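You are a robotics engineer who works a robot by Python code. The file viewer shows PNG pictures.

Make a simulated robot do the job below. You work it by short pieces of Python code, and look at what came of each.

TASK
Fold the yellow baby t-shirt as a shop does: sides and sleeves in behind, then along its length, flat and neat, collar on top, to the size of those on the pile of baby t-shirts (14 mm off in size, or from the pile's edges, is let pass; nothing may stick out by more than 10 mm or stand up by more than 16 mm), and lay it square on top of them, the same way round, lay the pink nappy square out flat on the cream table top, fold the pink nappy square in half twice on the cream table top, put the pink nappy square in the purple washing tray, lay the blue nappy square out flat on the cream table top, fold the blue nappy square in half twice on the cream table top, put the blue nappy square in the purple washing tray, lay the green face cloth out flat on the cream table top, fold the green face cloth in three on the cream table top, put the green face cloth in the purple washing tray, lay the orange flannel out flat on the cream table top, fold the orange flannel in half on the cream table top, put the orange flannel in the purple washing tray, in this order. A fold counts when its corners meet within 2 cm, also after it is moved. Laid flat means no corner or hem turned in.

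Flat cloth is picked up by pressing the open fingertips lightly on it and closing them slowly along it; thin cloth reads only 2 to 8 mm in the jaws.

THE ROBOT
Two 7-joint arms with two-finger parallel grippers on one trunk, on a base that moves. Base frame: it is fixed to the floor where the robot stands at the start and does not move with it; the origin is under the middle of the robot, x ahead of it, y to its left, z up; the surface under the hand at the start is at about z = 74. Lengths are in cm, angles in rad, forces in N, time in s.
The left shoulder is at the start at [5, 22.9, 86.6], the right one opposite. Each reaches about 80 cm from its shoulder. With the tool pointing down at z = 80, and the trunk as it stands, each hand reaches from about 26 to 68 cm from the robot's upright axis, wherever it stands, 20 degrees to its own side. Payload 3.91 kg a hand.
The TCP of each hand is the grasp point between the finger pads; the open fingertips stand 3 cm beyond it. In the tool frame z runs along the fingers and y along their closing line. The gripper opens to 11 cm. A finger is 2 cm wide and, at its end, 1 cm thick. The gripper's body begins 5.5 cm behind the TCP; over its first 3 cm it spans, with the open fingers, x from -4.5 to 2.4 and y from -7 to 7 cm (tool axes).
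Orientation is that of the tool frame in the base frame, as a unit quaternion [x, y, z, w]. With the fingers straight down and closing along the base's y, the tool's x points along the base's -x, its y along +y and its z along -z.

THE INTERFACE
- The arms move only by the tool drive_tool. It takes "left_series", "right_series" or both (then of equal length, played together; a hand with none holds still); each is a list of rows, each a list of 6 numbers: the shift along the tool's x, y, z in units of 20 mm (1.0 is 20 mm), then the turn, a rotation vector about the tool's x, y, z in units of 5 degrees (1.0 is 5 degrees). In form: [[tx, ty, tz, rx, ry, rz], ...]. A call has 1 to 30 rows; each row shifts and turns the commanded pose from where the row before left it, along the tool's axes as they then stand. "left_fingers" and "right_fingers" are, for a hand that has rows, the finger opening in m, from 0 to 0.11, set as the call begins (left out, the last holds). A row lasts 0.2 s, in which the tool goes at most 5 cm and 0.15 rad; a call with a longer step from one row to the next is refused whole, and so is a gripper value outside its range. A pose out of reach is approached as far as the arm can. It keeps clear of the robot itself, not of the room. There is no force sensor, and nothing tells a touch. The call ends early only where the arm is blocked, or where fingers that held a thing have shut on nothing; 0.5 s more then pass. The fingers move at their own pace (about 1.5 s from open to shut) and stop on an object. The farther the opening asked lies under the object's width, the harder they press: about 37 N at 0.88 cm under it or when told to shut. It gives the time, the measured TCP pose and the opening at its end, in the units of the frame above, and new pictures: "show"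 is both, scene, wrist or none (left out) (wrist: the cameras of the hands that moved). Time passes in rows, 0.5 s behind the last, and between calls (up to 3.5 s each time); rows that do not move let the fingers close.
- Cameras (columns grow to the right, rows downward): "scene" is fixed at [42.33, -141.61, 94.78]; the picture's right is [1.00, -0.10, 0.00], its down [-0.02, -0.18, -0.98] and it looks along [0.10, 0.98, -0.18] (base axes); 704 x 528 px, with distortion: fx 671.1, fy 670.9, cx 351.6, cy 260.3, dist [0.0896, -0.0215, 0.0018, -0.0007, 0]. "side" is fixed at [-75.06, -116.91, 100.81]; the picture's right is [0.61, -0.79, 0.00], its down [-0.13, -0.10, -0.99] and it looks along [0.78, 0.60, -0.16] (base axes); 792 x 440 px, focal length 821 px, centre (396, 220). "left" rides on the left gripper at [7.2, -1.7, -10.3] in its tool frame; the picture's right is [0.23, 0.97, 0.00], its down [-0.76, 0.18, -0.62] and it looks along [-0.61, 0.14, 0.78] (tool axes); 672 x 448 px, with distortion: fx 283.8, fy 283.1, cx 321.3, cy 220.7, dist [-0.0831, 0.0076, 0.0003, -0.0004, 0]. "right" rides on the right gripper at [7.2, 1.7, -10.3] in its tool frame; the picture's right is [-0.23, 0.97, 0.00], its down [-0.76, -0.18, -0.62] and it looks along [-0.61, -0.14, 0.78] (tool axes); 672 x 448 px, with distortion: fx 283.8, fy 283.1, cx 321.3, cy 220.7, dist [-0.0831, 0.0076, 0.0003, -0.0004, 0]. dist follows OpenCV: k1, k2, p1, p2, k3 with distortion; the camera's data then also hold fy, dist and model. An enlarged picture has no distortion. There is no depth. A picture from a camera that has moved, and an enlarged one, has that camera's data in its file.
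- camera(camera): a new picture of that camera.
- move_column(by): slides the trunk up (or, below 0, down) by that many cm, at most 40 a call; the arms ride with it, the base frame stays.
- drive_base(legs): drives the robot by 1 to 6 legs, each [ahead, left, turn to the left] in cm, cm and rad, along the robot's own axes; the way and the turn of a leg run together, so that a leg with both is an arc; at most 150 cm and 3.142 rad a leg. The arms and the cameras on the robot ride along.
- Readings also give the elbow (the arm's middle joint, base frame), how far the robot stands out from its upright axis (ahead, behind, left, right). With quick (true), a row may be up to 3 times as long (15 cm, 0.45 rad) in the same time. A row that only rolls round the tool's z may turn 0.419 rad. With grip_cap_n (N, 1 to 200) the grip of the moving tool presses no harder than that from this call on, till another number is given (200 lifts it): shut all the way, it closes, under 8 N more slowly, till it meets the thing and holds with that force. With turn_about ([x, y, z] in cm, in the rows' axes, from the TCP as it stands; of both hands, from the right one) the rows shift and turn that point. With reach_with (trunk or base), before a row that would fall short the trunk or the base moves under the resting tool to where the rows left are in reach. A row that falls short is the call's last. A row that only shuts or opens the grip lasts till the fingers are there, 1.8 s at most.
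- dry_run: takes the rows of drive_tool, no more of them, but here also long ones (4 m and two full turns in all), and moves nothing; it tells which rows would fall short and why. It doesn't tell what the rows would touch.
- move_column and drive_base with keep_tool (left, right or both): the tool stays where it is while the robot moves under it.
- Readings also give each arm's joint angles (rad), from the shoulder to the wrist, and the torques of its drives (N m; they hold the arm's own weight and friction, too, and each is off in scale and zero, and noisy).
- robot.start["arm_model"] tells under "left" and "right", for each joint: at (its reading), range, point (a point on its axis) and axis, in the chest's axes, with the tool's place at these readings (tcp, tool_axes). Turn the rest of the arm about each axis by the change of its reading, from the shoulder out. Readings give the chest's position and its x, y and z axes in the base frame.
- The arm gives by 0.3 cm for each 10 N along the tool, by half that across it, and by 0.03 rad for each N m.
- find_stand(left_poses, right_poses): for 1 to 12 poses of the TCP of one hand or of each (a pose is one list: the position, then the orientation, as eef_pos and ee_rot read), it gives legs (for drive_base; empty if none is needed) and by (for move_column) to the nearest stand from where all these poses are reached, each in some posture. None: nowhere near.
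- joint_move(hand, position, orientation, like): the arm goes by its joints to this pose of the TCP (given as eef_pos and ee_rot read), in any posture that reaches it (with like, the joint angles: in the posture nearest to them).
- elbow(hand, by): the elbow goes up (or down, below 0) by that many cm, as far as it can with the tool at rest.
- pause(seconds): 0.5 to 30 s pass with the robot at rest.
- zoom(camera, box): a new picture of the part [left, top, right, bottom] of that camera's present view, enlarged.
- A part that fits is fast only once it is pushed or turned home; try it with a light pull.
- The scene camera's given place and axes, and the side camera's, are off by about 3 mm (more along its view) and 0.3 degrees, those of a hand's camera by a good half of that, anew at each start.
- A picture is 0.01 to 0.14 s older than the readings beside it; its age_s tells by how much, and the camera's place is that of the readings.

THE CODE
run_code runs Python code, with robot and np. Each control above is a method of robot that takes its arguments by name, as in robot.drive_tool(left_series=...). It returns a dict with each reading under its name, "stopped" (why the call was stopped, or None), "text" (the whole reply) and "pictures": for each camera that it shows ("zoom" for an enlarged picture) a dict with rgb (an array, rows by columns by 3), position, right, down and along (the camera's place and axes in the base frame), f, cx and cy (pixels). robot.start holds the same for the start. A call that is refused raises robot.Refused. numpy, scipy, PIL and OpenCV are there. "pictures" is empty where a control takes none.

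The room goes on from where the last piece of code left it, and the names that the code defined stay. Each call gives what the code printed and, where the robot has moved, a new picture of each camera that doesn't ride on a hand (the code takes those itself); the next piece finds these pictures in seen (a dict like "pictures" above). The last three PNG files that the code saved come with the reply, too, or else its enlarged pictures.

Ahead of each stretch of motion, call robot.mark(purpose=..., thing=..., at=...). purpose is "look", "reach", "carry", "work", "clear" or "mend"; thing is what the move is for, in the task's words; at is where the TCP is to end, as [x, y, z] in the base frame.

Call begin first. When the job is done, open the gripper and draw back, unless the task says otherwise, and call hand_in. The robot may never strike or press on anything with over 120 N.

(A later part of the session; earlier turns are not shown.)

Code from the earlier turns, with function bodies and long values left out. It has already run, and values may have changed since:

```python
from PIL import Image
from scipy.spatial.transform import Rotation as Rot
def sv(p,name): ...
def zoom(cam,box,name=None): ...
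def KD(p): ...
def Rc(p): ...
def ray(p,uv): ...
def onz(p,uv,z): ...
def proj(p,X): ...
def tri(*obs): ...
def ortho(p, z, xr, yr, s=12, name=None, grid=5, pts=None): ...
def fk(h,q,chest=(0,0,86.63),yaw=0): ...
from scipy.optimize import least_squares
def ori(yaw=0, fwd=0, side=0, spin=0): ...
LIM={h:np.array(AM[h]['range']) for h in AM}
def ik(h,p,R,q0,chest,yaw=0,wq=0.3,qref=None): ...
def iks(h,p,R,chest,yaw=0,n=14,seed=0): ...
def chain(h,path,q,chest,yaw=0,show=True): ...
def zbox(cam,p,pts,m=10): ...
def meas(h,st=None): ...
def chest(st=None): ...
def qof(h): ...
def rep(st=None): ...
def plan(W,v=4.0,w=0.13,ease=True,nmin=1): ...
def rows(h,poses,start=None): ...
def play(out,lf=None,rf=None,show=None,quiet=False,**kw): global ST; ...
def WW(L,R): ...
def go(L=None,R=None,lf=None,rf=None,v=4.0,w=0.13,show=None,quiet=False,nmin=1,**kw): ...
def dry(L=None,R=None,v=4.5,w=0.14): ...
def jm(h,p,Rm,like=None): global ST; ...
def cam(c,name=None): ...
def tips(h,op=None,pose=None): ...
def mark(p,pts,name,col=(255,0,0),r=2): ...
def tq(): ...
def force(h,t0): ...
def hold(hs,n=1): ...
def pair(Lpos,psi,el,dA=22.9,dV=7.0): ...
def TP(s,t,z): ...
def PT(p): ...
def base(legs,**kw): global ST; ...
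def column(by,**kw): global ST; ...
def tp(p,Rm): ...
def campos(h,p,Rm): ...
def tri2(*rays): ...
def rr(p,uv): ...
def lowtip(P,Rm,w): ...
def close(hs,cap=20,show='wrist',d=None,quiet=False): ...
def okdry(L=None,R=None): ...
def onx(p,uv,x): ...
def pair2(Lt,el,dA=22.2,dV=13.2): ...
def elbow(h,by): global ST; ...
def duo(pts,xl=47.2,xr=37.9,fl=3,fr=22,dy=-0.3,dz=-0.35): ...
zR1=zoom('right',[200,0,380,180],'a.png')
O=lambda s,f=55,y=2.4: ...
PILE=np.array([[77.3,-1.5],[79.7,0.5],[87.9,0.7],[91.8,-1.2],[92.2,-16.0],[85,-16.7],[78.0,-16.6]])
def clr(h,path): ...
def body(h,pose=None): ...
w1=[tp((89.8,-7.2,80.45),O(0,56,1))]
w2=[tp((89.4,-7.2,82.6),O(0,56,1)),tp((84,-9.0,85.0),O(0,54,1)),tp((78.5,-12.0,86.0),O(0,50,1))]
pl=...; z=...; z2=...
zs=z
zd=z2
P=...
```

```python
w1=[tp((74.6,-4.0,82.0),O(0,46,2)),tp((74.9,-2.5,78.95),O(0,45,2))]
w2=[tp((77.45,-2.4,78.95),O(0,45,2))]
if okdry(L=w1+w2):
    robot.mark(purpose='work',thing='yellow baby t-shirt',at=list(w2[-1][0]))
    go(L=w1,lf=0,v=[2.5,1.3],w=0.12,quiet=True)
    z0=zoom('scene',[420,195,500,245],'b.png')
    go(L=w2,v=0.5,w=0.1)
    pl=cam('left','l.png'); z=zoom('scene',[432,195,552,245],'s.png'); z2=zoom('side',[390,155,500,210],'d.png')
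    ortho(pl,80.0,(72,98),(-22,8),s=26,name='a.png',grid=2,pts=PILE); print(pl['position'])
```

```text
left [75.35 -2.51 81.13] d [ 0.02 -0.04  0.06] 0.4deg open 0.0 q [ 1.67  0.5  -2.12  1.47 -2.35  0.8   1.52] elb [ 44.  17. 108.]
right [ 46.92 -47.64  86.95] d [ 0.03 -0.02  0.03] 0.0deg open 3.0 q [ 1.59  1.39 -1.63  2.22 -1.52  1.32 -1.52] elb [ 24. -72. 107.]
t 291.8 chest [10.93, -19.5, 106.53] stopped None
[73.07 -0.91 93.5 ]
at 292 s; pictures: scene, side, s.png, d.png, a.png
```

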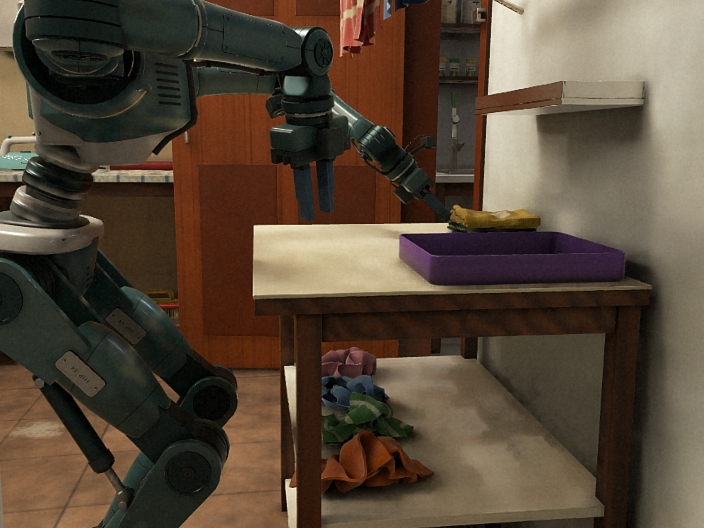

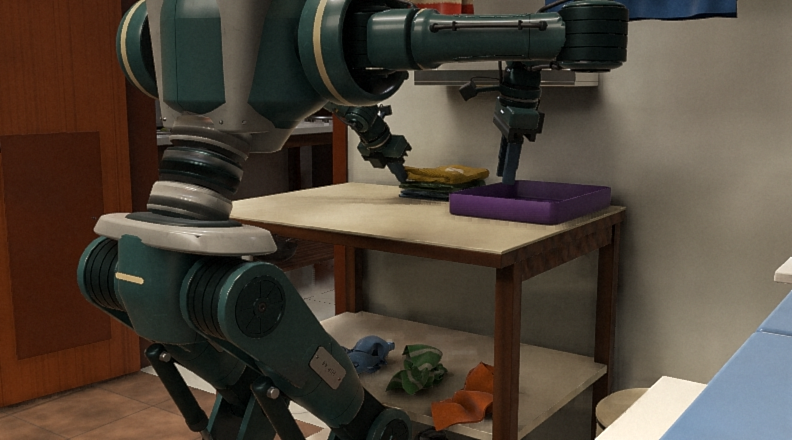

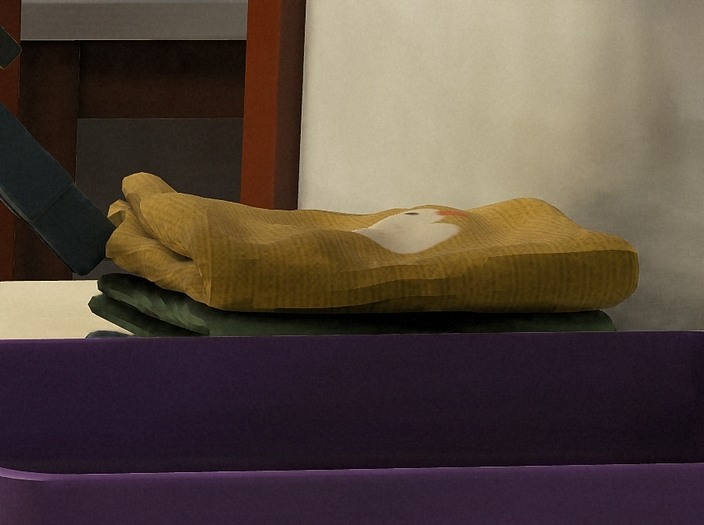

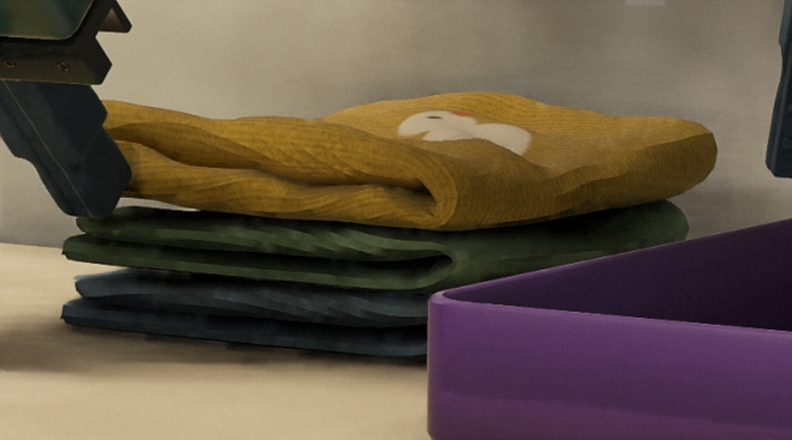

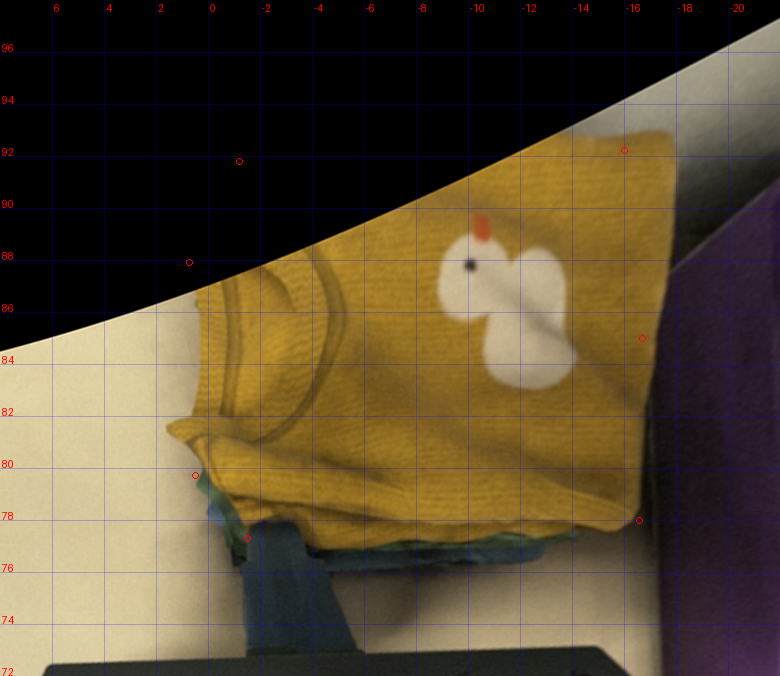

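```python
w1=[tp((75.9,-2.4,79.2),O(0,45,2)),tp((75.2,-2.6,82.0),O(0,45,2)),tp((76.8,-3.0,84.5),O(0,45,2))]
if okdry(L=w1):
    robot.mark(purpose='clear',thing='yellow baby t-shirt',at=list(w1[-1][0]))
    go(L=w1,v=[0.7,1.6,2.0],w=0.13)
    pl=cam('left','l.png'); z=zoom('scene',[432,195,552,245],'s.png'); z2=zoom('side',[390,155,500,210],'d.png')
    ortho(pl,80.0,(72,98),(-22,8),s=26,name='a.png',grid=2,pts=PILE); print(pl['position'])
```

```text
left [74.72 -3.15 86.67] d [ 0.04 -0.08  0.05] 0.2deg open 0.0 q [ 1.77  0.53 -2.08  1.55 -2.24  0.87  1.45] elb [ 43.  18. 111.]
right [ 46.92 -47.63  86.98] d [ 0.03 -0.01  0.06] 0.0deg open 3.0 q [ 1.59  1.39 -1.64  2.22 -1.52  1.31 -1.52] elb [ 24. -73. 107.]
t 293.8 chest [10.96, -19.5, 106.8] stopped None
[72.46 -1.54 99.06]
at 294 s; pictures: scene, side, s.png, d.png, a.png
```

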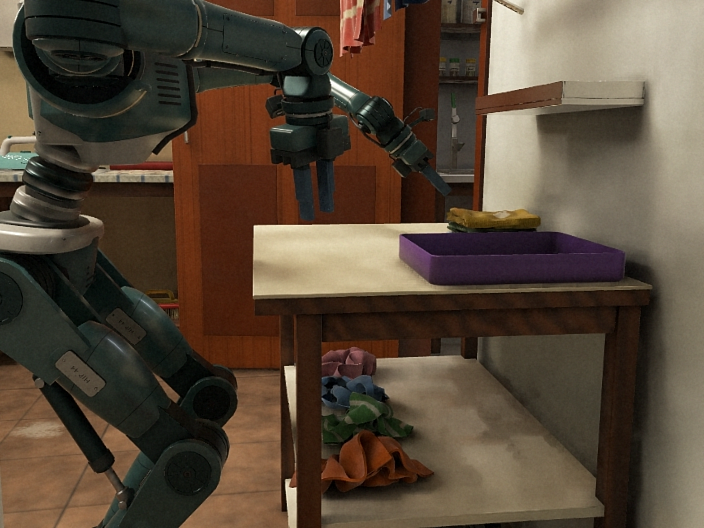

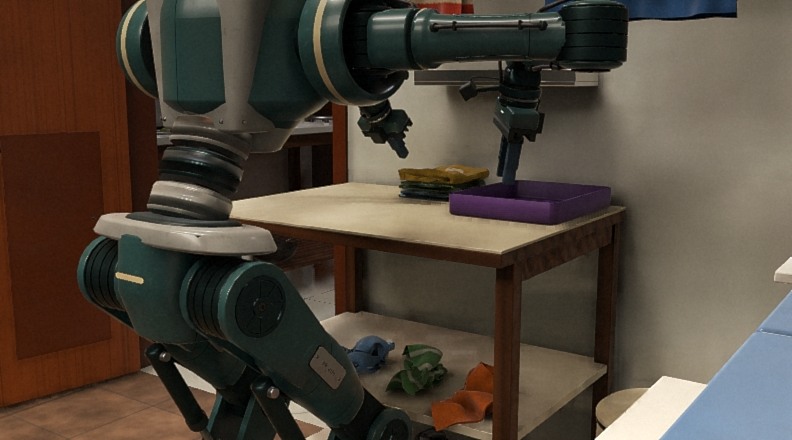

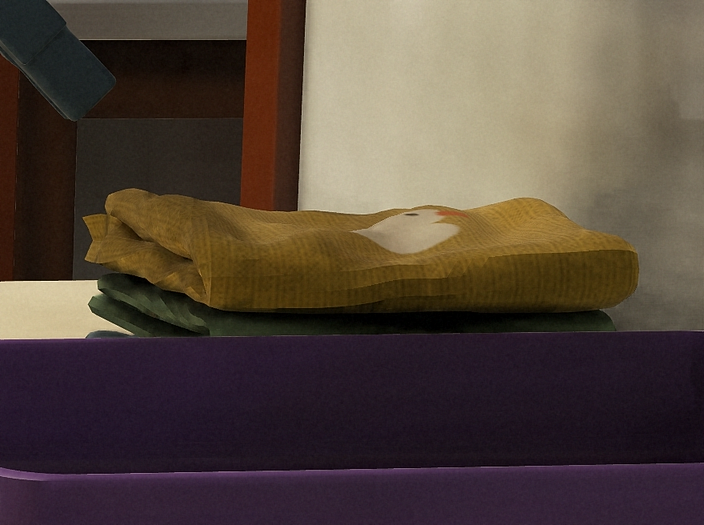

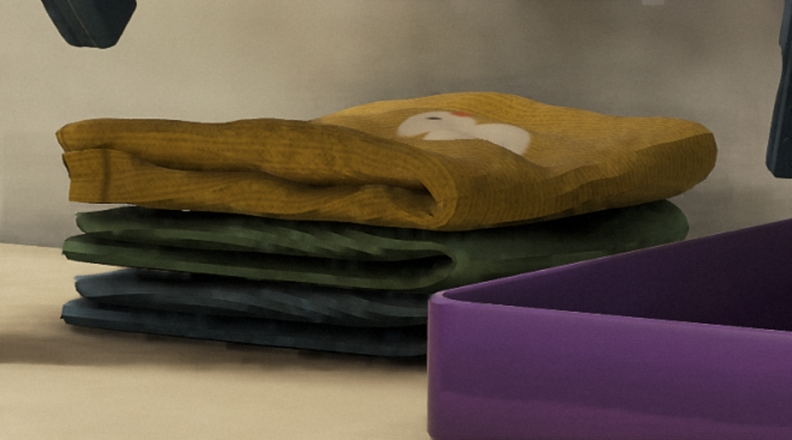

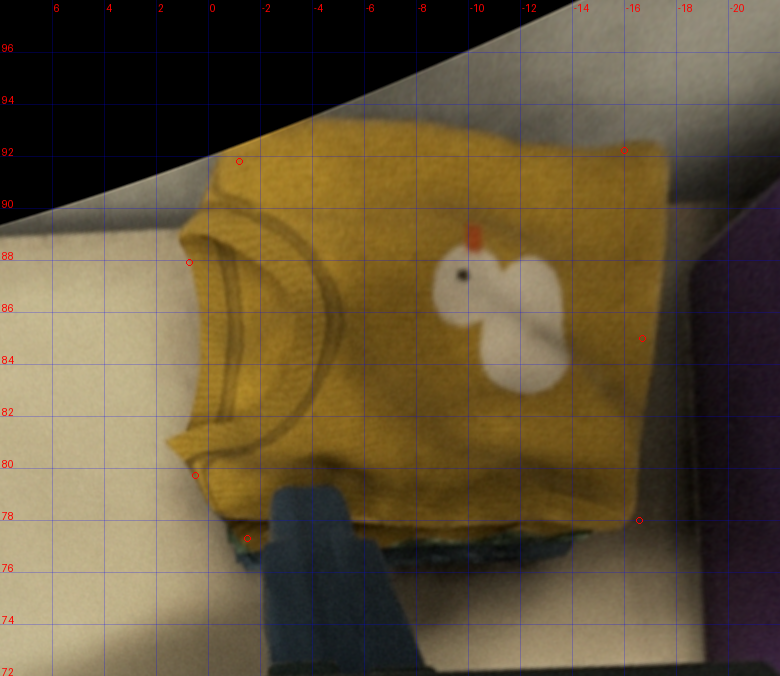

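```python
print(LIM['left'].round(2).tolist()); print(LIM['right'].round(2).tolist())
q0=np.array([1.0,0.6,-1.2,1.6,-1.8,1.0,1.0])
for cz in (106.8,98,90,82):
  for bx in (-6,0):
    print('chest z',cz,'bx',bx)
    for (yaw,fwd,spin) in [(0,50,180),(-25,50,180),(0,50,90),(-25,45,90),(-25,45,270)]:
        p,R=tp((50,10,42),ori(yaw=yaw,fwd=fwd,spin=spin))
        q,e,a,pts=ik('left',p,R,qof('left'),np.array([bx,0,cz]),0,wq=0.05)
        print('   ',yaw,fwd,spin,q.round(2),'err %.1f %.1f'%(e,a),'elb',pts[3].round(0),'wr',pts[5].round(0))
```

```text
[[-1.15, 2.97], [-0.4, 2.57], [-2.57, 2.57], [0.03, 2.51], [-2.86, 2.86], [-2.01, 2.01], [-3.0, 3.0]]
[[-1.15, 2.97], [-0.4, 2.57], [-2.57, 2.57], [0.03, 2.51], [-2.86, 2.86], [-2.01, 2.01], [-3.0, 3.0]]
chest z 106.8 bx -6
    0 50 180 [ 0.64 -0.21 -2.55  0.05 -2.84  0.35  2.23] err 1.5 3.7 elb [16. 15. 82.] wr [34.  9. 58.]
    -25 50 180 [ 0.63 -0.02 -1.75  0.15 -2.05 -0.26  0.32] err 1.1 0.3 elb [17. 20. 82.] wr [34. 17. 57.]
    0 50 90 [ 0.64 -0.21 -2.55  0.05 -2.84  0.35  0.66] err 1.5 3.7 elb [16. 15. 82.] wr [34.  9. 58.]
    -25 45 90 [ 0.67 -0.03 -1.88  0.15 -2.1  -0.17 -1.07] err 0.7 0.2 elb [18. 20. 82.] wr [35. 17. 58.]
    -25 45 270 [ 0.67 -0.03 -1.89  0.15 -2.09 -0.17  2.06] err 0.7 0.2 elb [18. 20. 82.] wr [35. 17. 58.]
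chest z 106.8 bx 0
    0 50 180 [ 0.57 -0.24 -2.55  0.05 -2.84  0.44  2.23] err 2.3 5.9 elb [20. 14. 81.] wr [36.  7. 56.]
    -25 50 180 [ 0.43  0.21 -1.25  0.66 -1.48 -0.19 -0.79] err 0.0 0.0 elb [18. 28. 79.] wr [35. 17. 56.]
    0 50 90 [ 0.57 -0.24 -2.55  0.05 -2.84  0.44  0.66] err 2.3 5.9 elb [20. 14. 81.] wr [36.  7. 56.]
    -25 45 90 [ 0.23  0.03 -0.4   0.72 -2.41  0.18 -2.25] err 0.0 0.0 elb [14. 23. 77.] wr [36. 17. 58.]
    -25 45 270 [ 0.22 -0.02 -0.27  0.72 -2.36  0.21  0.71] err 0.0 0.0 elb [14. 22. 77.] wr [36. 17. 58.]
chest z 98 bx -6
    0 50 180 [ 1.11 -0.01 -2.55  0.95 -2.84  0.77  2.34] err 1.1 3.8 elb [26. 21. 83.] wr [34.  8. 57.]
    -25 50 180 [ 0.22 -0.01 -0.21  1.01 -2.61  0.41 -0.61] err 0.0 0.0 elb [ 8. 22. 68.] wr [35. 17. 56.]
    0 50 90 [ 1.11 -0.01 -2.55  0.95 -2.84  0.77  0.77] err 1.1 3.8 elb [26. 21. 83.] wr [34.  8. 57.]
    -25 45 90 [ 0.28  0.1  -0.43  1.03 -2.76  0.48 -1.8 ] err 0.0 0.0 elb [ 9. 25. 69.] wr [36. 17. 58.]
    -25 45 270 [ 0.28  0.09 -0.41  1.03 -2.76  0.48  1.32] err 0.0 0.0 elb [ 9. 25. 69.] wr [36. 17. 58.]
chest z 98 bx 0
    0 50 180 [ 1.14  0.01 -2.55  1.2  -2.84  0.97  2.39] err 1.9 6.1 elb [33. 22. 84.] wr [35.  7. 58.]
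    -25 50 180 [-0.   -0.08 -0.07  1.26 -2.66  0.49 -0.74] err 0.0 0.0 elb [ 7. 20. 67.] wr [35. 17. 56.]
    0 50 90 [ 1.14  0.01 -2.55  1.2  -2.84  0.97  0.82] err 1.9 6.1 elb [33. 22. 84.] wr [35.  7. 58.]
    -25 45 90 [ 0.03 -0.04 -0.15  1.28 -2.82  0.58 -2.07] err 0.0 0.0 elb [ 8. 21. 67.] wr [36. 17. 58.]
    -25 45 270 [ 0.02 -0.06 -0.13  1.28 -2.82  0.58  1.04] err 0.0 0.0 elb [ 8. 21. 67.] wr [36. 17. 58.]
chest z 90 bx -6
    0 50 180 [ 1.37  0.09 -2.55  1.36 -2.84  0.91  2.39] err 0.6 1.9 elb [29. 24. 82.] wr [34.  9. 57.]
    -25 50 180 [ 0.16  0.08 -0.29  1.38 -2.81  0.66 -0.27] err 0.0 0.0 elb [ 6. 25. 60.] wr [35. 17. 56.]
    0 50 90 [ 1.37  0.09 -2.55  1.36 -2.84  0.91  0.82] err 0.6 1.9 elb [29. 24. 82.] wr [34.  9. 57.]
    -25 45 90 [ 0.38  0.37 -0.76  1.38 -2.82  0.67 -1.29] err 0.0 0.0 elb [11. 33. 63.] wr [36. 17. 58.]
    -25 45 270 [ 0.36  0.35 -0.74  1.38 -2.82  0.68  1.82] err 0.0 0.0 elb [11. 32. 63.] wr [36. 17. 58.]
chest z 90 bx 0
    0 50 180 [ 1.37  0.09 -2.55  1.56 -2.84  1.1   2.43] err 1.2 3.5 elb [35. 25. 82.] wr [34.  8. 57.]
    -25 50 180 [-0.06 -0.06 -0.12  1.6  -2.84  0.73 -0.49] err 0.0 0.0 elb [ 5. 21. 59.] wr [35. 17. 56.]
    0 50 90 [ 1.37  0.09 -2.55  1.56 -2.84  1.1   0.86] err 1.2 3.5 elb [35. 25. 82.] wr [34.  8. 57.]
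    -25 45 90 [ 0.03  0.16 -0.34  1.6  -2.84  0.79 -1.74] err 0.5 1.6 elb [ 8. 27. 59.] wr [36. 18. 57.]
    -25 45 270 [ 0.03  0.16 -0.34  1.6  -2.84  0.79  1.4 ] err 0.5 1.6 elb [ 8. 27. 59.] wr [36. 18. 57.]
chest z 82 bx -6
    0 50 180 [ 1.51  0.26 -2.4   1.63 -2.84  1.01  2.24] err 0.0 0.0 elb [29. 29. 79.] wr [33. 10. 56.]
    -25 50 180 [ 0.33  0.41 -0.66  1.64 -2.83  0.81  0.27] err 0.0 0.0 elb [10. 34. 55.] wr [35. 17. 56.]
    0 50 90 [ 1.51  0.26 -2.4   1.63 -2.84  1.01  0.67] err 0.0 0.0 elb [29. 29. 79.] wr [33. 10. 56.]
    -25 45 90 [ 0.71  0.61 -1.18  1.63 -2.74  0.79 -0.86] err 0.0 0.0 elb [17. 39. 62.] wr [36. 17. 58.]
    -25 45 270 [ 0.62  0.58 -1.05  1.63 -2.74  0.82  2.17] err 0.0 0.0 elb [15. 38. 61.] wr [36. 17. 58.]
chest z 82 bx 0
    0 50 180 [ 1.59  0.17 -2.55  1.83 -2.84  1.16  2.45] err 0.2 0.5 elb [36. 27. 81.] wr [33. 10. 56.]
    -25 50 180 [ 0.01  0.19 -0.31  1.85 -2.84  0.92 -0.12] err 0.5 1.6 elb [ 7. 28. 51.] wr [35. 18. 56.]
    0 50 90 [ 1.59  0.17 -2.55  1.83 -2.84  1.16  0.88] err 0.2 0.5 elb [36. 27. 81.] wr [33. 10. 56.]
    -25 45 90 [ 0.37  0.6  -0.87  1.85 -2.84  0.92 -1.03] err 0.2 0.7 elb [16. 39. 58.] wr [36. 17. 58.]
    -25 45 270 [ 0.37  0.59 -0.87  1.85 -2.84  0.92  2.11] err 0.2 0.7 elb [16. 39. 58.] wr [36. 17. 58.]
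at 294 s; pictures: none, as the robot has not moved
```

```python
robot.mark(purpose='reach',thing='pink nappy square',at=[48,9,45])
base([[-16.5,23.5,0]])
zs=zoom('scene',[290,325,410,415],'s.png'); zd=zoom('side',[240,300,400,400],'d.png')
```

```text
[-4.93, 4.11, -0.011] [66.0, 30.0, 44.0, 59.0]
left [58.87 19.66 86.69] d [0. 0. 0.] 0.0deg open 0.0 q [ 1.77  0.53 -2.08  1.56 -2.25  0.87  1.45] elb [ 28.  41. 111.]
right [ 30.59 -24.55  86.93] d [0. 0. 0.] 0.0deg open 3.0 q [ 1.59  1.38 -1.64  2.22 -1.52  1.31 -1.52] elb [  7. -49. 107.]
t 296.5 chest [-5.04, 4.0, 106.81] stopped None
at 297 s; pictures: scene, side, s.png, d.png
```

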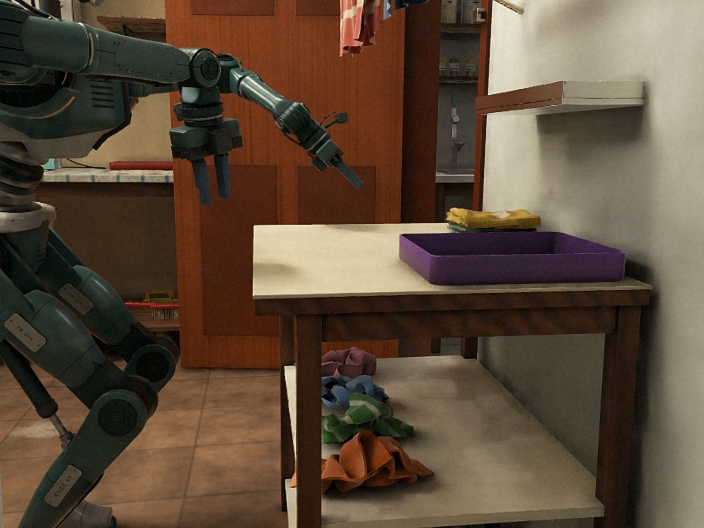

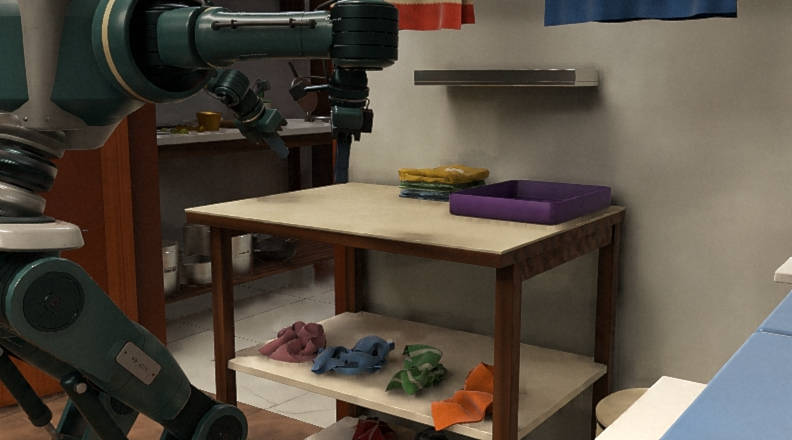

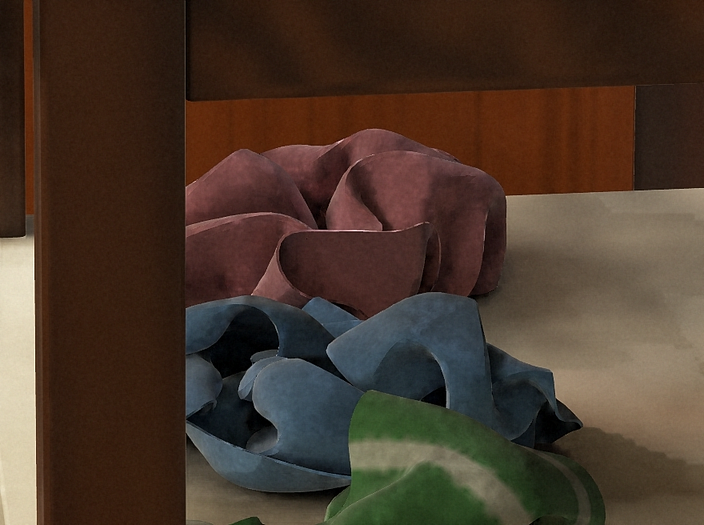

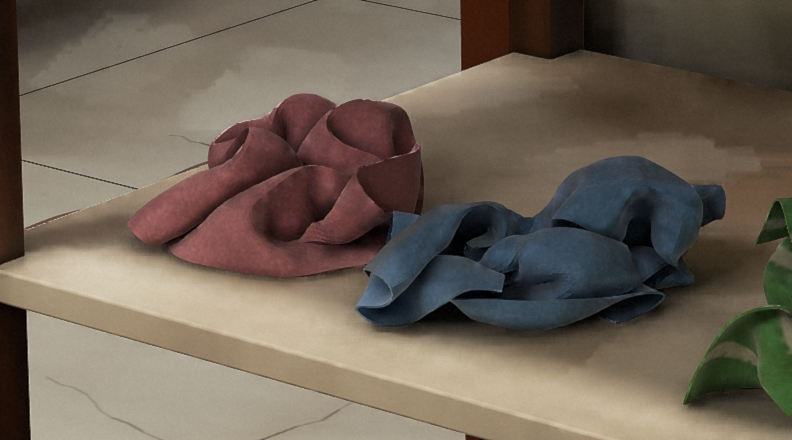

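```python
print(tri((zs,(430,224)),(zd,(417,145)),(zR1,(381,277))))
zs2=zoom('scene',[335,345,385,385],'s.png'); zd2=zoom('side',[280,315,340,360],'d.png')
Image.fromarray(zR1['rgb'][40:300,300:500]).resize((700,910),Image.LANCZOS).save('a.png')
```

```text
(array([59.27,  6.53, 43.85]), [0.41, 0.59, 0.83])
at 297 s; pictures: s.png, d.png, a.png
```

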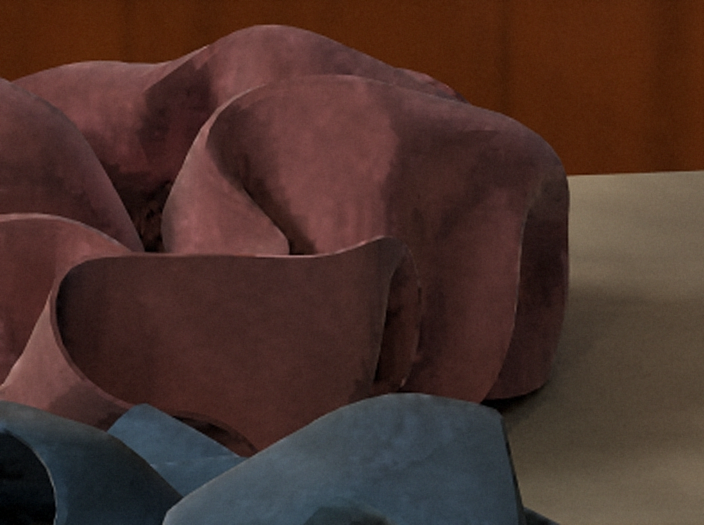

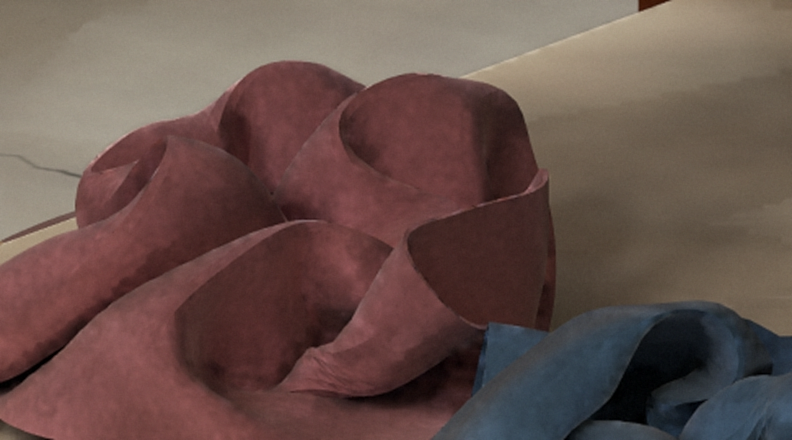

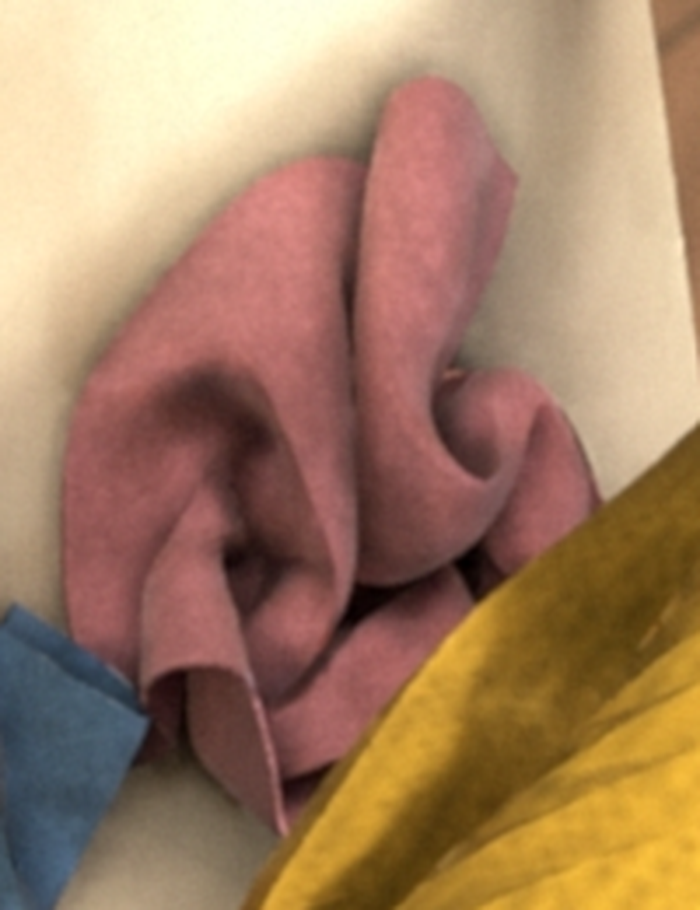

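```python
wR=[tp((31,-14,78),ori(yaw=15,fwd=22,spin=262)),tp((33,2,65),ori(yaw=32,fwd=42,spin=205))]
wL=[tp((42,23,85),ori(fwd=25,side=-20,spin=140)),tp((28,24,82),ori(fwd=5,side=-42,spin=92))]
clr('right',wR); clr('left',wL)
print(okdry(L=wL,R=wR))
c=np.array([-5,4,96.8])
q=chain('right',wR,qof('right'),chest()[0],0,show=False)[-1][0]
chain('right',[tp((33,2,55),ori(yaw=32,fwd=42,spin=205)),tp((41,10,47),ori(yaw=32,fwd=45,spin=205)),tp((47,16,41),ori(yaw=32,fwd=45,spin=205))],q,c);
```

```text
[ 1.29  1.05 -1.64  2.43 -2.26  1.32 -0.24] elb [ 16. -45. 102.] wrist [ 23.1 -16.1  98.4] cam [26.8 -8.  91.3]
[ 1.33  0.4  -2.16  2.02 -2.84  1.02  1.2 ] elb [ 28. -30.  99.] wrist [23.  -4.  84.1] cam [29.2  1.4 79.7]
[ 1.67  1.14 -1.79  2.14 -1.85  0.93  0.49] elb [ 15.  54. 108.] wrist [ 32.7  29.8 103.7] cam [ 42.4  25.  100.1]
[ 1.38  1.52 -1.7   2.26 -1.18  0.81 -1.03] elb [  4.  58. 106.] wrist [26.1 38.7 98.3] cam [28.8 27.7 96.7]
right hand would fall short: row 11, 12, 13 (row 11: joint 5 at its end (1 is at the shoulder); short by 0.7 cm and 0.035 rad; another posture of the arm reaches the last pose; with reach_with the robot looks for a place from which the rows are in reach)
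False
[31.  1. 57.] [ 1.42  0.33 -2.26  2.03 -2.84  1.02  1.33] err 2.2 6.1 elb [ 29. -27.  91.]
[39.  9. 49.] [ 1.36 -0.16 -2.55  1.4  -2.84  0.74  1.69] err 1.6 5.3 elb [ 29. -13.  89.]
[45. 15. 43.] [ 1.   -0.32 -2.55  0.63 -2.84  0.37  1.53] err 0.4 1.2 elb [23. -8. 80.]
at 297 s; pictures: scene, side
```

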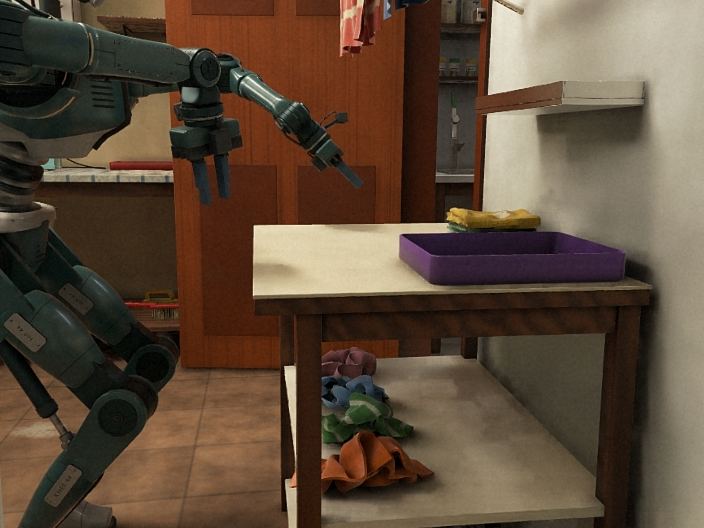

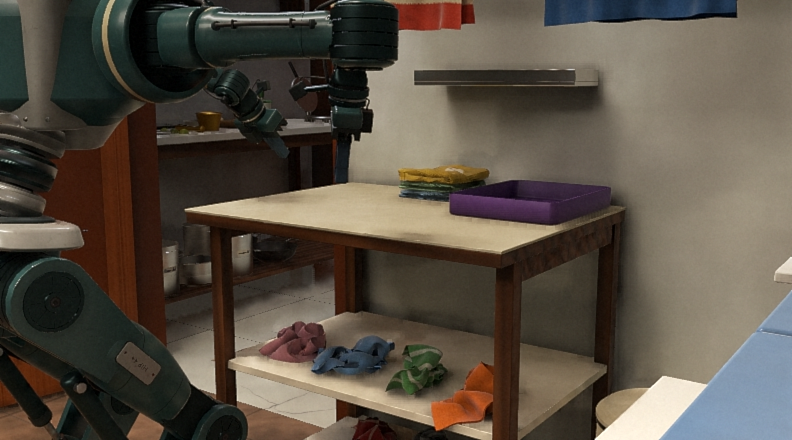

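```python
def wrap(a): return (a+np.pi)%(2*np.pi)-np.pi
def scan(h,p,R,c,yaw=0,j3s=(-0.2,-0.6,-1.0,-1.3,-1.6,-1.9,-2.2),show=True):
    out=[]; q=np.array([0.3,0.3,0,1.3,-1.5,0.8,0.0])
    for j3 in j3s:
        def f(x):
            qq=np.insert(x,2,j3); a,B,_,_=fk(h,qq,c,yaw)
            return np.r_[(a-p)*3,Rot.from_matrix(B@R.T).as_rotvec()*100]
        best=None
        for x0 in (np.delete(q,2),np.array([0.8,0.5,1.4,-2.5,0.7,2.0]),np.array([0.8,0.5,1.4,-0.5,0.7,-2.0])):
            s=least_squares(f,x0,max_nfev=50)
            if s.cost<0.01 and s.x[2]>0 and abs(wrap(s.x[1])-0.5)<1.6: best=s; break
        if best is None: continue
        q=wrap(np.insert(best.x,2,j3))
        if q[5]<0: q[4]+=np.pi; q[5]*=-1; q[6]+=np.pi; q=wrap(q)
        pts=fk(h,q,c,yaw)[2]; ok=np.all((q>LIM[h][:,0])&(q<LIM[h][:,1]))
        out.append((q.copy(),pts,ok))
        if show: print('  ',q.round(2),'elb',pts[3].round(0),'wr',pts[5].round(0),'' if ok else 'X')
    return out
for h,c,tip,o in [('right',(-5,4,96.8),(47,16,41),dict(yaw=32,fwd=45,spin=205)),('right',(-5,12,90),(47,16,41),dict(yaw=40,fwd=40,spin=205)),('right',(-5,4,96.8),(33,2,55),dict(yaw=32,fwd=42,spin=205)),
                  ('left',(-5,4,96.8),(47,15,41),dict(yaw=0,fwd=42,spin=180)),('left',(-5,-8,96.8),(47,15,41),dict(yaw=0,fwd=42,spin=180)),('left',(-5,4,86.8),(47,15,41),dict(yaw=0,fwd=42,spin=180))]:
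    print(h,c,tip,o); scan(h,*tp(tip,ori(**o)),np.array(c))
```

```text
right (-5, 4, 96.8) (47, 16, 41) {'yaw': 32, 'fwd': 45, 'spin': 205}
   [ 0.34 -0.43 -0.2   0.67  2.89  0.35 -0.58] elb [11. -6. 71.] wr [34.  8. 57.] X
   [ 0.39 -0.3  -0.6   0.67  2.93  0.38 -0.17] elb [13. -9. 70.] wr [34.  8. 57.] X
   [ 0.5  -0.2  -1.    0.67  3.01  0.41  0.21] elb [ 15. -11.  71.] wr [34.  8. 57.] X
   [ 0.6  -0.15 -1.3   0.67  3.07  0.42  0.48] elb [ 18. -12.  72.] wr [34.  8. 57.] X
   [ 0.71 -0.14 -1.6   0.67  3.14  0.43  0.75] elb [ 20. -13.  74.] wr [34.  8. 57.] X
   [ 0.82 -0.16 -1.9   0.67 -3.08  0.42  1.02] elb [ 22. -12.  76.] wr [34.  8. 57.] X
   [ 0.91 -0.21 -2.2   0.67 -3.01  0.41  1.3 ] elb [ 23. -11.  78.] wr [34.  8. 57.] X
right (-5, 12, 90) (47, 16, 41) {'yaw': 40, 'fwd': 40, 'spin': 205}
   [ 0.19 -0.29 -0.2   1.27 -3.04  0.9  -0.99] elb [ 8. -2. 61.] wr [36.  7. 58.] X
   [ 0.31 -0.02 -0.6   1.27 -2.88  0.84 -0.6 ] elb [11. -9. 61.] wr [36.  7. 58.] X
   [ 0.5   0.17 -1.    1.27 -2.77  0.75 -0.23] elb [ 16. -14.  63.] wr [36.  7. 58.] 
   [ 0.68  0.25 -1.3   1.27 -2.71  0.68  0.05] elb [ 20. -17.  67.] wr [36.  7. 58.] 
   [ 0.86  0.27 -1.6   1.27 -2.69  0.6   0.33] elb [ 23. -17.  70.] wr [36.  7. 58.] 
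   [ 1.05  0.24 -1.9   1.27 -2.72  0.52  0.65] elb [ 26. -16.  74.] wr [36.  7. 58.] 
   [ 1.22  0.15 -2.2   1.27 -2.81  0.44  1.05] elb [ 29. -14.  78.] wr [36.  7. 58.] 
right (-5, 4, 96.8) (33, 2, 55) {'yaw': 32, 'fwd': 42, 'spin': 205}
   [-0.41 -0.42 -0.2   2.05  3.11  1.07 -1.11] elb [-10.  -6.  70.] wr [21. -6. 71.] X
   [-0.17  0.18 -0.6   2.05  3.14  1.08 -0.35] elb [ -3. -23.  66.] wr [21. -6. 71.] X
   [ 0.17  0.49 -1.    2.05 -3.13  1.08  0.16] elb [  6. -32.  69.] wr [21. -6. 71.] X
   [ 0.43  0.59 -1.3   2.05 -3.12  1.07  0.46] elb [ 12. -35.  73.] wr [21. -6. 71.] X
   [ 0.7   0.62 -1.6   2.05 -3.11  1.06  0.72] elb [ 17. -35.  77.] wr [21. -6. 71.] X
   [ 0.98  0.58 -1.9   2.05 -3.11  1.06  0.99] elb [ 22. -34.  81.] wr [21. -6. 71.] X
   [ 1.24  0.46 -2.2   2.05 -3.11  1.05  1.3 ] elb [ 27. -31.  86.] wr [21. -6. 71.] X
left (-5, 4, 96.8) (47, 15, 41) {'yaw': 0, 'fwd': 42, 'spin': 180}
   [ 0.08 -0.14 -0.2   1.22  2.74  0.63  0.41] elb [ 5. 22. 66.] wr [32. 15. 57.] 
   [ 0.19  0.11 -0.6   1.22  2.81  0.73  0.82] elb [ 7. 29. 67.] wr [32. 15. 57.] 
   [ 0.37  0.28 -1.    1.22  2.92  0.8   1.17] elb [12. 34. 69.] wr [32. 15. 57.] X
   [ 0.53  0.35 -1.3   1.22  3.    0.83  1.41] elb [16. 36. 71.] wr [32. 15. 57.] X
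   [ 0.7   0.37 -1.6   1.22  3.09  0.85  1.63] elb [19. 36. 74.] wr [32. 15. 57.] X
   [ 0.87  0.34 -1.9   1.22 -3.11  0.85  1.86] elb [22. 35. 77.] wr [32. 15. 57.] X
   [ 1.03  0.26 -2.2   1.22 -3.01  0.84  2.09] elb [25. 33. 80.] wr [32. 15. 57.] X
left (-5, -8, 96.8) (47, 15, 41) {'yaw': 0, 'fwd': 42, 'spin': 180}
   [ 0.06  0.15 -0.2   1.3   3.12  0.62  0.26] elb [ 4. 19. 66.] wr [32. 15. 57.] X
   [ 0.17  0.4  -0.6   1.3   3.09  0.63  0.75] elb [ 7. 26. 69.] wr [32. 15. 57.] X
   [ 0.36  0.56 -1.    1.3   3.07  0.64  1.15] elb [11. 30. 72.] wr [32. 15. 57.] X
   [ 0.53  0.62 -1.3   1.3   3.07  0.65  1.41] elb [14. 31. 74.] wr [32. 15. 57.] X
   [ 0.7   0.64 -1.6   1.3   3.06  0.66  1.65] elb [17. 32. 77.] wr [32. 15. 57.] X
   [ 0.88  0.61 -1.9   1.3   3.07  0.67  1.9 ] elb [20. 31. 79.] wr [32. 15. 57.] X
   [ 1.04  0.54 -2.2   1.3   3.08  0.69  2.15] elb [23. 30. 82.] wr [32. 15. 57.] X
left (-5, 4, 86.8) (47, 15, 41) {'yaw': 0, 'fwd': 42, 'spin': 180}
   [ 0.03 -0.18 -0.2   1.6   2.82  0.95  0.24] elb [ 3. 21. 56.] wr [32. 15. 57.] 
   [ 0.18  0.19 -0.6   1.6   2.95  1.06  0.7 ] elb [ 7. 31. 57.] wr [32. 15. 57.] X
   [ 0.42  0.41 -1.    1.6   3.09  1.1   1.08] elb [13. 38. 61.] wr [32. 15. 57.] X
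   [ 0.63  0.5  -1.3   1.6  -3.11  1.1   1.32] elb [17. 40. 64.] wr [32. 15. 57.] X
   [ 0.85  0.52 -1.6   1.6  -3.02  1.08  1.54] elb [21. 41. 68.] wr [32. 15. 57.] X
   [ 1.07  0.49 -1.9   1.6  -2.94  1.05  1.77] elb [25. 40. 73.] wr [32. 15. 57.] X
   [ 1.28  0.39 -2.2   1.6  -2.87  1.    2.01] elb [28. 37. 77.] wr [32. 15. 57.] X
at 297 s; pictures: none, as the robot has not moved
```

```python
def flip(q):
    q=q.copy(); q[4]+=np.pi; q[5]*=-1; q[6]+=np.pi; q[4]=wrap(q[4]); q[6]=wrap(q[6]); return q
def handpts(h,p,R,op=3):
    sy=-1.7 if h=='left' else 1.7
    loc=[[sx,s*(op/2+1),3] for sx in (-1,1) for s in (-1,1)]+[[sx,s*7,sz] for sx in (-2.6,2.4) for s in (-1,1) for sz in (-5.5,-10)]+[[-4.5,0,-8]]+[[7.2+a,sy+b,-10.3+c] for a in (-2,2) for b in (-2,2) for c in (-2,2)]
    return np.array([p+R@np.array(l) for l in loc])
def dbox(P,lo,hi):
    return np.linalg.norm(np.maximum(0,np.maximum(np.array(lo)-P,P-np.array(hi))),axis=1).min()
def tabclear(h,q,c,yaw=0,op=3):
    p,R,pts,_=fk(h,q,c,yaw); H=handpts(h,p,R,op)
    arm=np.array([pts[3]+(pts[5]-pts[3])*t for t in np.linspace(0,1,8)]+[pts[5]+(p-pts[5])*t for t in (0.25,0.5)])
    sh=lambda P: P+np.c_[0.042*P[:,1],np.zeros(len(P)),np.zeros(len(P))]
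    B=[((35.9,-52,71),(96,25,74)),((40.5,-48,66),(92,22,71)),((41.5,18,0),(46.5,23,71)),((41,-49.5,0),(46,-44.5,71)),((41.5,-47,37),(92,20,39.7))]
    return [round(min(dbox(sh(H),*b),dbox(sh(arm),*b)-4.5),1) for b in B],p,R
def jsim(h,q0,q1,c,n=9):
    for t in np.linspace(0,1,n):
        d,p,R=tabclear(h,q0+(q1-q0)*t,np.array(c)); print('  ',(p+3*R[:,2]).round(0),d)
for c,tip,o in [((-5,4,106.8),(31,3,67),dict(yaw=30,fwd=42,spin=170)),((-5,4,94.8),(31,3,55),dict(yaw=30,fwd=42,spin=170))]:
    S=scan('right',*tp(tip,ori(**o)),np.array(c),j3s=(-1.0,-1.4),show=False)
    for q,_,_ in S:
        q1=flip(q); print(c,q1.round(2)); jsim('right',qof('right'),q1,c)
```

```text
(-5, 4, 106.8) [ 0.12  0.44 -1.    2.13 -0.07 -1.19 -2.35]
   [ 31. -24.  84.] [np.float64(10.9), np.float64(15.5), np.float64(42.6), np.float64(25.3), np.float64(45.4)]
   [ 31. -13.  84.] [np.float64(10.5), np.float64(15.6), np.float64(33.4), np.float64(29.9), np.float64(44.3)]
   [30. -3. 86.] [np.float64(11.7), np.float64(16.9), np.float64(27.5), np.float64(32.2), np.float64(45.7)]
   [31.  3. 89.] [np.float64(13.6), np.float64(18.5), np.float64(24.6), np.float64(30.5), np.float64(47.2)]
   [34.  6. 91.] [np.float64(13.6), np.float64(18.1), np.float64(22.4), np.float64(29.1), np.float64(47.3)]
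   [38.  7. 89.] [np.float64(11.2), np.float64(15.8), np.float64(19.9), np.float64(28.4), np.float64(46.0)]
   [40.  6. 84.] [np.float64(8.1), np.float64(11.7), np.float64(16.0), np.float64(29.2), np.float64(42.3)]
   [38.  4. 75.] [np.float64(0.5), np.float64(3.9), np.float64(13.5), np.float64(31.9), np.float64(34.9)]
   [31.  3. 67.] [np.float64(4.8), np.float64(7.8), np.float64(16.3), np.float64(36.2), np.float64(28.3)]
(-5, 4, 106.8) [ 0.5   0.57 -1.4   2.13 -0.02 -1.2  -1.95]
   [ 31. -24.  84.] [np.float64(10.9), np.float64(15.5), np.float64(42.6), np.float64(25.3), np.float64(45.4)]
   [ 31. -13.  84.] [np.float64(10.6), np.float64(15.5), np.float64(34.0), np.float64(29.8), np.float64(44.3)]
   [31. -5. 85.] [np.float64(11.5), np.float64(16.7), np.float64(28.3), np.float64(32.4), np.float64(45.4)]
   [32.  1. 88.] [np.float64(12.6), np.float64(17.6), np.float64(25.2), np.float64(31.0), np.float64(47.0)]
   [34.  4. 88.] [np.float64(12.7), np.float64(17.1), np.float64(22.2), np.float64(29.8), np.float64(47.1)]
   [37.  6. 87.] [np.float64(10.2), np.float64(14.8), np.float64(19.0), np.float64(28.7), np.float64(44.8)]
   [39.  5. 81.] [np.float64(6.4), np.float64(9.6), np.float64(15.3), np.float64(27.9), np.float64(40.9)]
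   [37.  4. 74.] [np.float64(0.0), np.float64(3.5), np.float64(13.4), np.float64(27.8), np.float64(33.7)]
   [31.  3. 67.] [np.float64(4.8), np.float64(7.8), np.float64(16.3), np.float64(28.8), np.float64(28.3)]
(-5, 4, 94.8) [ 0.12  0.44 -1.    2.13 -0.07 -1.19 -2.35]
   [ 31. -24.  72.] [np.float64(3.1), np.float64(7.8), np.float64(39.4), np.float64(21.0), np.float64(33.9)]
   [ 31. -13.  72.] [np.float64(3.2), np.float64(7.9), np.float64(30.4), np.float64(24.7), np.float64(32.9)]
   [30. -3. 74.] [np.float64(3.3), np.float64(8.7), np.float64(22.8), np.float64(23.9), np.float64(34.2)]
   [31.  3. 77.] [np.float64(4.0), np.float64(9.5), np.float64(18.1), np.float64(23.1), np.float64(36.0)]
   [34.  6. 79.] [np.float64(3.1), np.float64(8.6), np.float64(15.2), np.float64(22.8), np.float64(36.0)]
   [38.  7. 77.] [np.float64(1.3), np.float64(6.0), np.float64(12.1), np.float64(23.7), np.float64(34.2)]
   [40.  6. 72.] [np.float64(0.0), np.float64(0.2), np.float64(10.9), np.float64(26.2), np.float64(30.8)]
   [38.  4. 63.] [np.float64(2.0), np.float64(1.9), np.float64(12.4), np.float64(30.3), np.float64(23.0)]
   [31.  3. 55.] [np.float64(4.0), np.float64(8.1), np.float64(16.3), np.float64(35.3), np.float64(17.6)]
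(-5, 4, 94.8) [ 0.5   0.57 -1.4   2.13 -0.02 -1.2  -1.95]
   [ 31. -24.  72.] [np.float64(3.1), np.float64(7.8), np.float64(39.4), np.float64(21.0), np.float64(33.9)]
   [ 31. -13.  72.] [np.float64(3.1), np.float64(7.8), np.float64(31.0), np.float64(24.6), np.float64(32.9)]
   [31. -5. 73.] [np.float64(2.8), np.float64(8.1), np.float64(23.9), np.float64(23.9), np.float64(34.0)]
   [32.  1. 76.] [np.float64(2.6), np.float64(7.9), np.float64(19.1), np.float64(23.2), np.float64(35.5)]
   [34.  4. 76.] [np.float64(2.5), np.float64(6.6), np.float64(16.0), np.float64(22.7), np.float64(35.7)]
   [37.  6. 75.] [np.float64(0.2), np.float64(3.3), np.float64(13.0), np.float64(22.6), np.float64(33.1)]
   [39.  5. 69.] [np.float64(0.0), np.float64(0.0), np.float64(11.6), np.float64(22.9), np.float64(28.9)]
   [37.  4. 62.] [np.float64(1.8), np.float64(3.6), np.float64(12.7), np.float64(24.0), np.float64(21.8)]
   [31.  3. 55.] [np.float64(4.0), np.float64(8.1), np.float64(16.3), np.float64(26.5), np.float64(17.6)]
at 297 s; pictures: none, as the robot has not moved
```

```python
c=chest()[0]
pv=tp((30,-3,77),ori(yaw=36,fwd=44,spin=170))
S=scan('right',*pv,c,j3s=(-1.2,-1.5),show=False)
for q,_,_ in S:
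    q1=flip(q); print(q1.round(2),fk('right',q1,c)[2][5].round(0)); jsim('right',qof('right'),q1,c,11)
```

```text
[ 0.54  0.86 -1.2   2.48  0.26 -1.22 -2.13] [ 18. -12.  93.]
   [ 31. -24.  84.] [np.float64(11.0), np.float64(15.6), np.float64(42.6), np.float64(25.3), np.float64(45.5)]
   [ 30. -15.  85.] [np.float64(11.9), np.float64(16.7), np.float64(36.0), np.float64(30.0), np.float64(45.5)]
   [29. -8. 87.] [np.float64(13.8), np.float64(19.1), np.float64(31.9), np.float64(33.9), np.float64(47.5)]
   [29. -2. 90.] [np.float64(16.4), np.float64(21.5), np.float64(30.3), np.float64(34.2), np.float64(50.4)]
   [30.  1. 93.] [np.float64(18.8), np.float64(23.5), np.float64(29.7), np.float64(33.8), np.float64(52.4)]
   [32.  2. 95.] [np.float64(19.1), np.float64(23.6), np.float64(29.2), np.float64(33.3), np.float64(53.4)]
   [34.  3. 95.] [np.float64(18.1), np.float64(22.7), np.float64(28.1), np.float64(32.7), np.float64(52.7)]
   [36.  2. 93.] [np.float64(16.6), np.float64(21.0), np.float64(26.1), np.float64(32.2), np.float64(51.0)]
   [36.  0. 88.] [np.float64(13.0), np.float64(16.2), np.float64(23.7), np.float64(31.7), np.float64(47.4)]
   [34. -1. 82.] [np.float64(7.3), np.float64(11.6), np.float64(22.4), np.float64(31.3), np.float64(42.1)]
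   [30. -3. 77.] [np.float64(5.4), np.float64(10.9), np.float64(23.2), np.float64(31.3), np.float64(38.0)]
[ 0.83  0.9  -1.5   2.48  0.24 -1.17 -1.92] [ 18. -12.  93.]
   [ 31. -24.  84.] [np.float64(11.0), np.float64(15.6), np.float64(42.6), np.float64(25.3), np.float64(45.5)]
   [ 30. -15.  85.] [np.float64(11.9), np.float64(16.7), np.float64(36.2), np.float64(30.0), np.float64(45.5)]
   [29. -8. 87.] [np.float64(13.8), np.float64(19.0), np.float64(32.2), np.float64(33.8), np.float64(47.3)]
   [29. -3. 90.] [np.float64(16.1), np.float64(21.2), np.float64(30.3), np.float64(34.4), np.float64(49.9)]
   [29.  0. 92.] [np.float64(18.2), np.float64(23.0), np.float64(29.8), np.float64(34.0), np.float64(52.4)]
   [31.  2. 94.] [np.float64(18.7), np.float64(23.3), np.float64(28.9), np.float64(33.7), np.float64(53.3)]
   [33.  2. 94.] [np.float64(17.8), np.float64(22.6), np.float64(27.7), np.float64(33.4), np.float64(52.3)]
   [35.  2. 91.] [np.float64(16.4), np.float64(20.0), np.float64(25.7), np.float64(32.9), np.float64(50.7)]
   [36.  1. 87.] [np.float64(12.2), np.float64(15.6), np.float64(23.4), np.float64(32.3), np.float64(46.7)]
   [34. -1. 82.] [np.float64(7.1), np.float64(11.5), np.float64(22.3), np.float64(31.5), np.float64(41.8)]
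   [30. -3. 77.] [np.float64(5.4), np.float64(10.9), np.float64(23.2), np.float64(30.6), np.float64(38.0)]
at 297 s; pictures: none, as the robot has not moved
```

```python
pv=tp((35,-2,79.5),ori(yaw=34,fwd=45,spin=170))
q1=flip(scan('right',*pv,c,j3s=(-1.4,),show=False)[0][0]); print(q1.round(2))
print(min(tabclear('right',qof('right')+(q1-qof('right'))*t,c)[0][0] for t in np.linspace(0,1,30)))
jm('right',*pv,like=q1)
wR=[tp((31.5,0,75),ori(yaw=33,fwd=44,spin=170)),tp((31.5,4,66),ori(yaw=30,fwd=43,spin=170))]
wL=[tp((43,23,86),ori(fwd=25,side=-20,spin=140)),tp((27,27,84),ori(fwd=0,side=-42,spin=92))]
if okdry(L=wL,R=wR):
    go(L=wL,R=wR,lf=5,rf=4,v=4,w=0.14,quiet=True)
    column(-12)
    pr=cam('right','r.png'); pl=cam('left','l.png')
```

```text
[ 0.92  0.83 -1.4   2.38  0.4  -1.18 -1.97]
4.5
left [58.84 19.69 86.7 ] d [-0.03  0.03  0.01] 0.0deg open 0.0 q [ 1.77  0.53 -2.08  1.56 -2.25  0.87  1.45] elb [ 28.  41. 111.]
right [33.28 -3.21 81.64] d [ 0.04 -0.02  0.02] 0.3deg open 3.0 q [ 0.93  0.82 -1.41  2.37  0.4  -1.17 -1.97] elb [ 18. -40.  93.]
t 301.0 chest [-5.06, 4.04, 106.8] stopped None
left [26.93 28.99 74.27] d [0. 0. 0.] 0.0deg open 5.04 q [ 1.86  1.58 -2.1   2.2  -1.03  1.   -1.15] elb [ 2. 58. 94.]
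right [29.74  2.98 56.27] d [0. 0. 0.] 0.0deg open 4.0 q [ 0.65  0.54 -1.57  2.07 -0.02 -1.17 -1.81] elb [ 16. -33.  73.]
t 306.1 chest [-5.05, 4.05, 94.84] stopped None
at 306 s; pictures: scene, side, r.png, l.png
```

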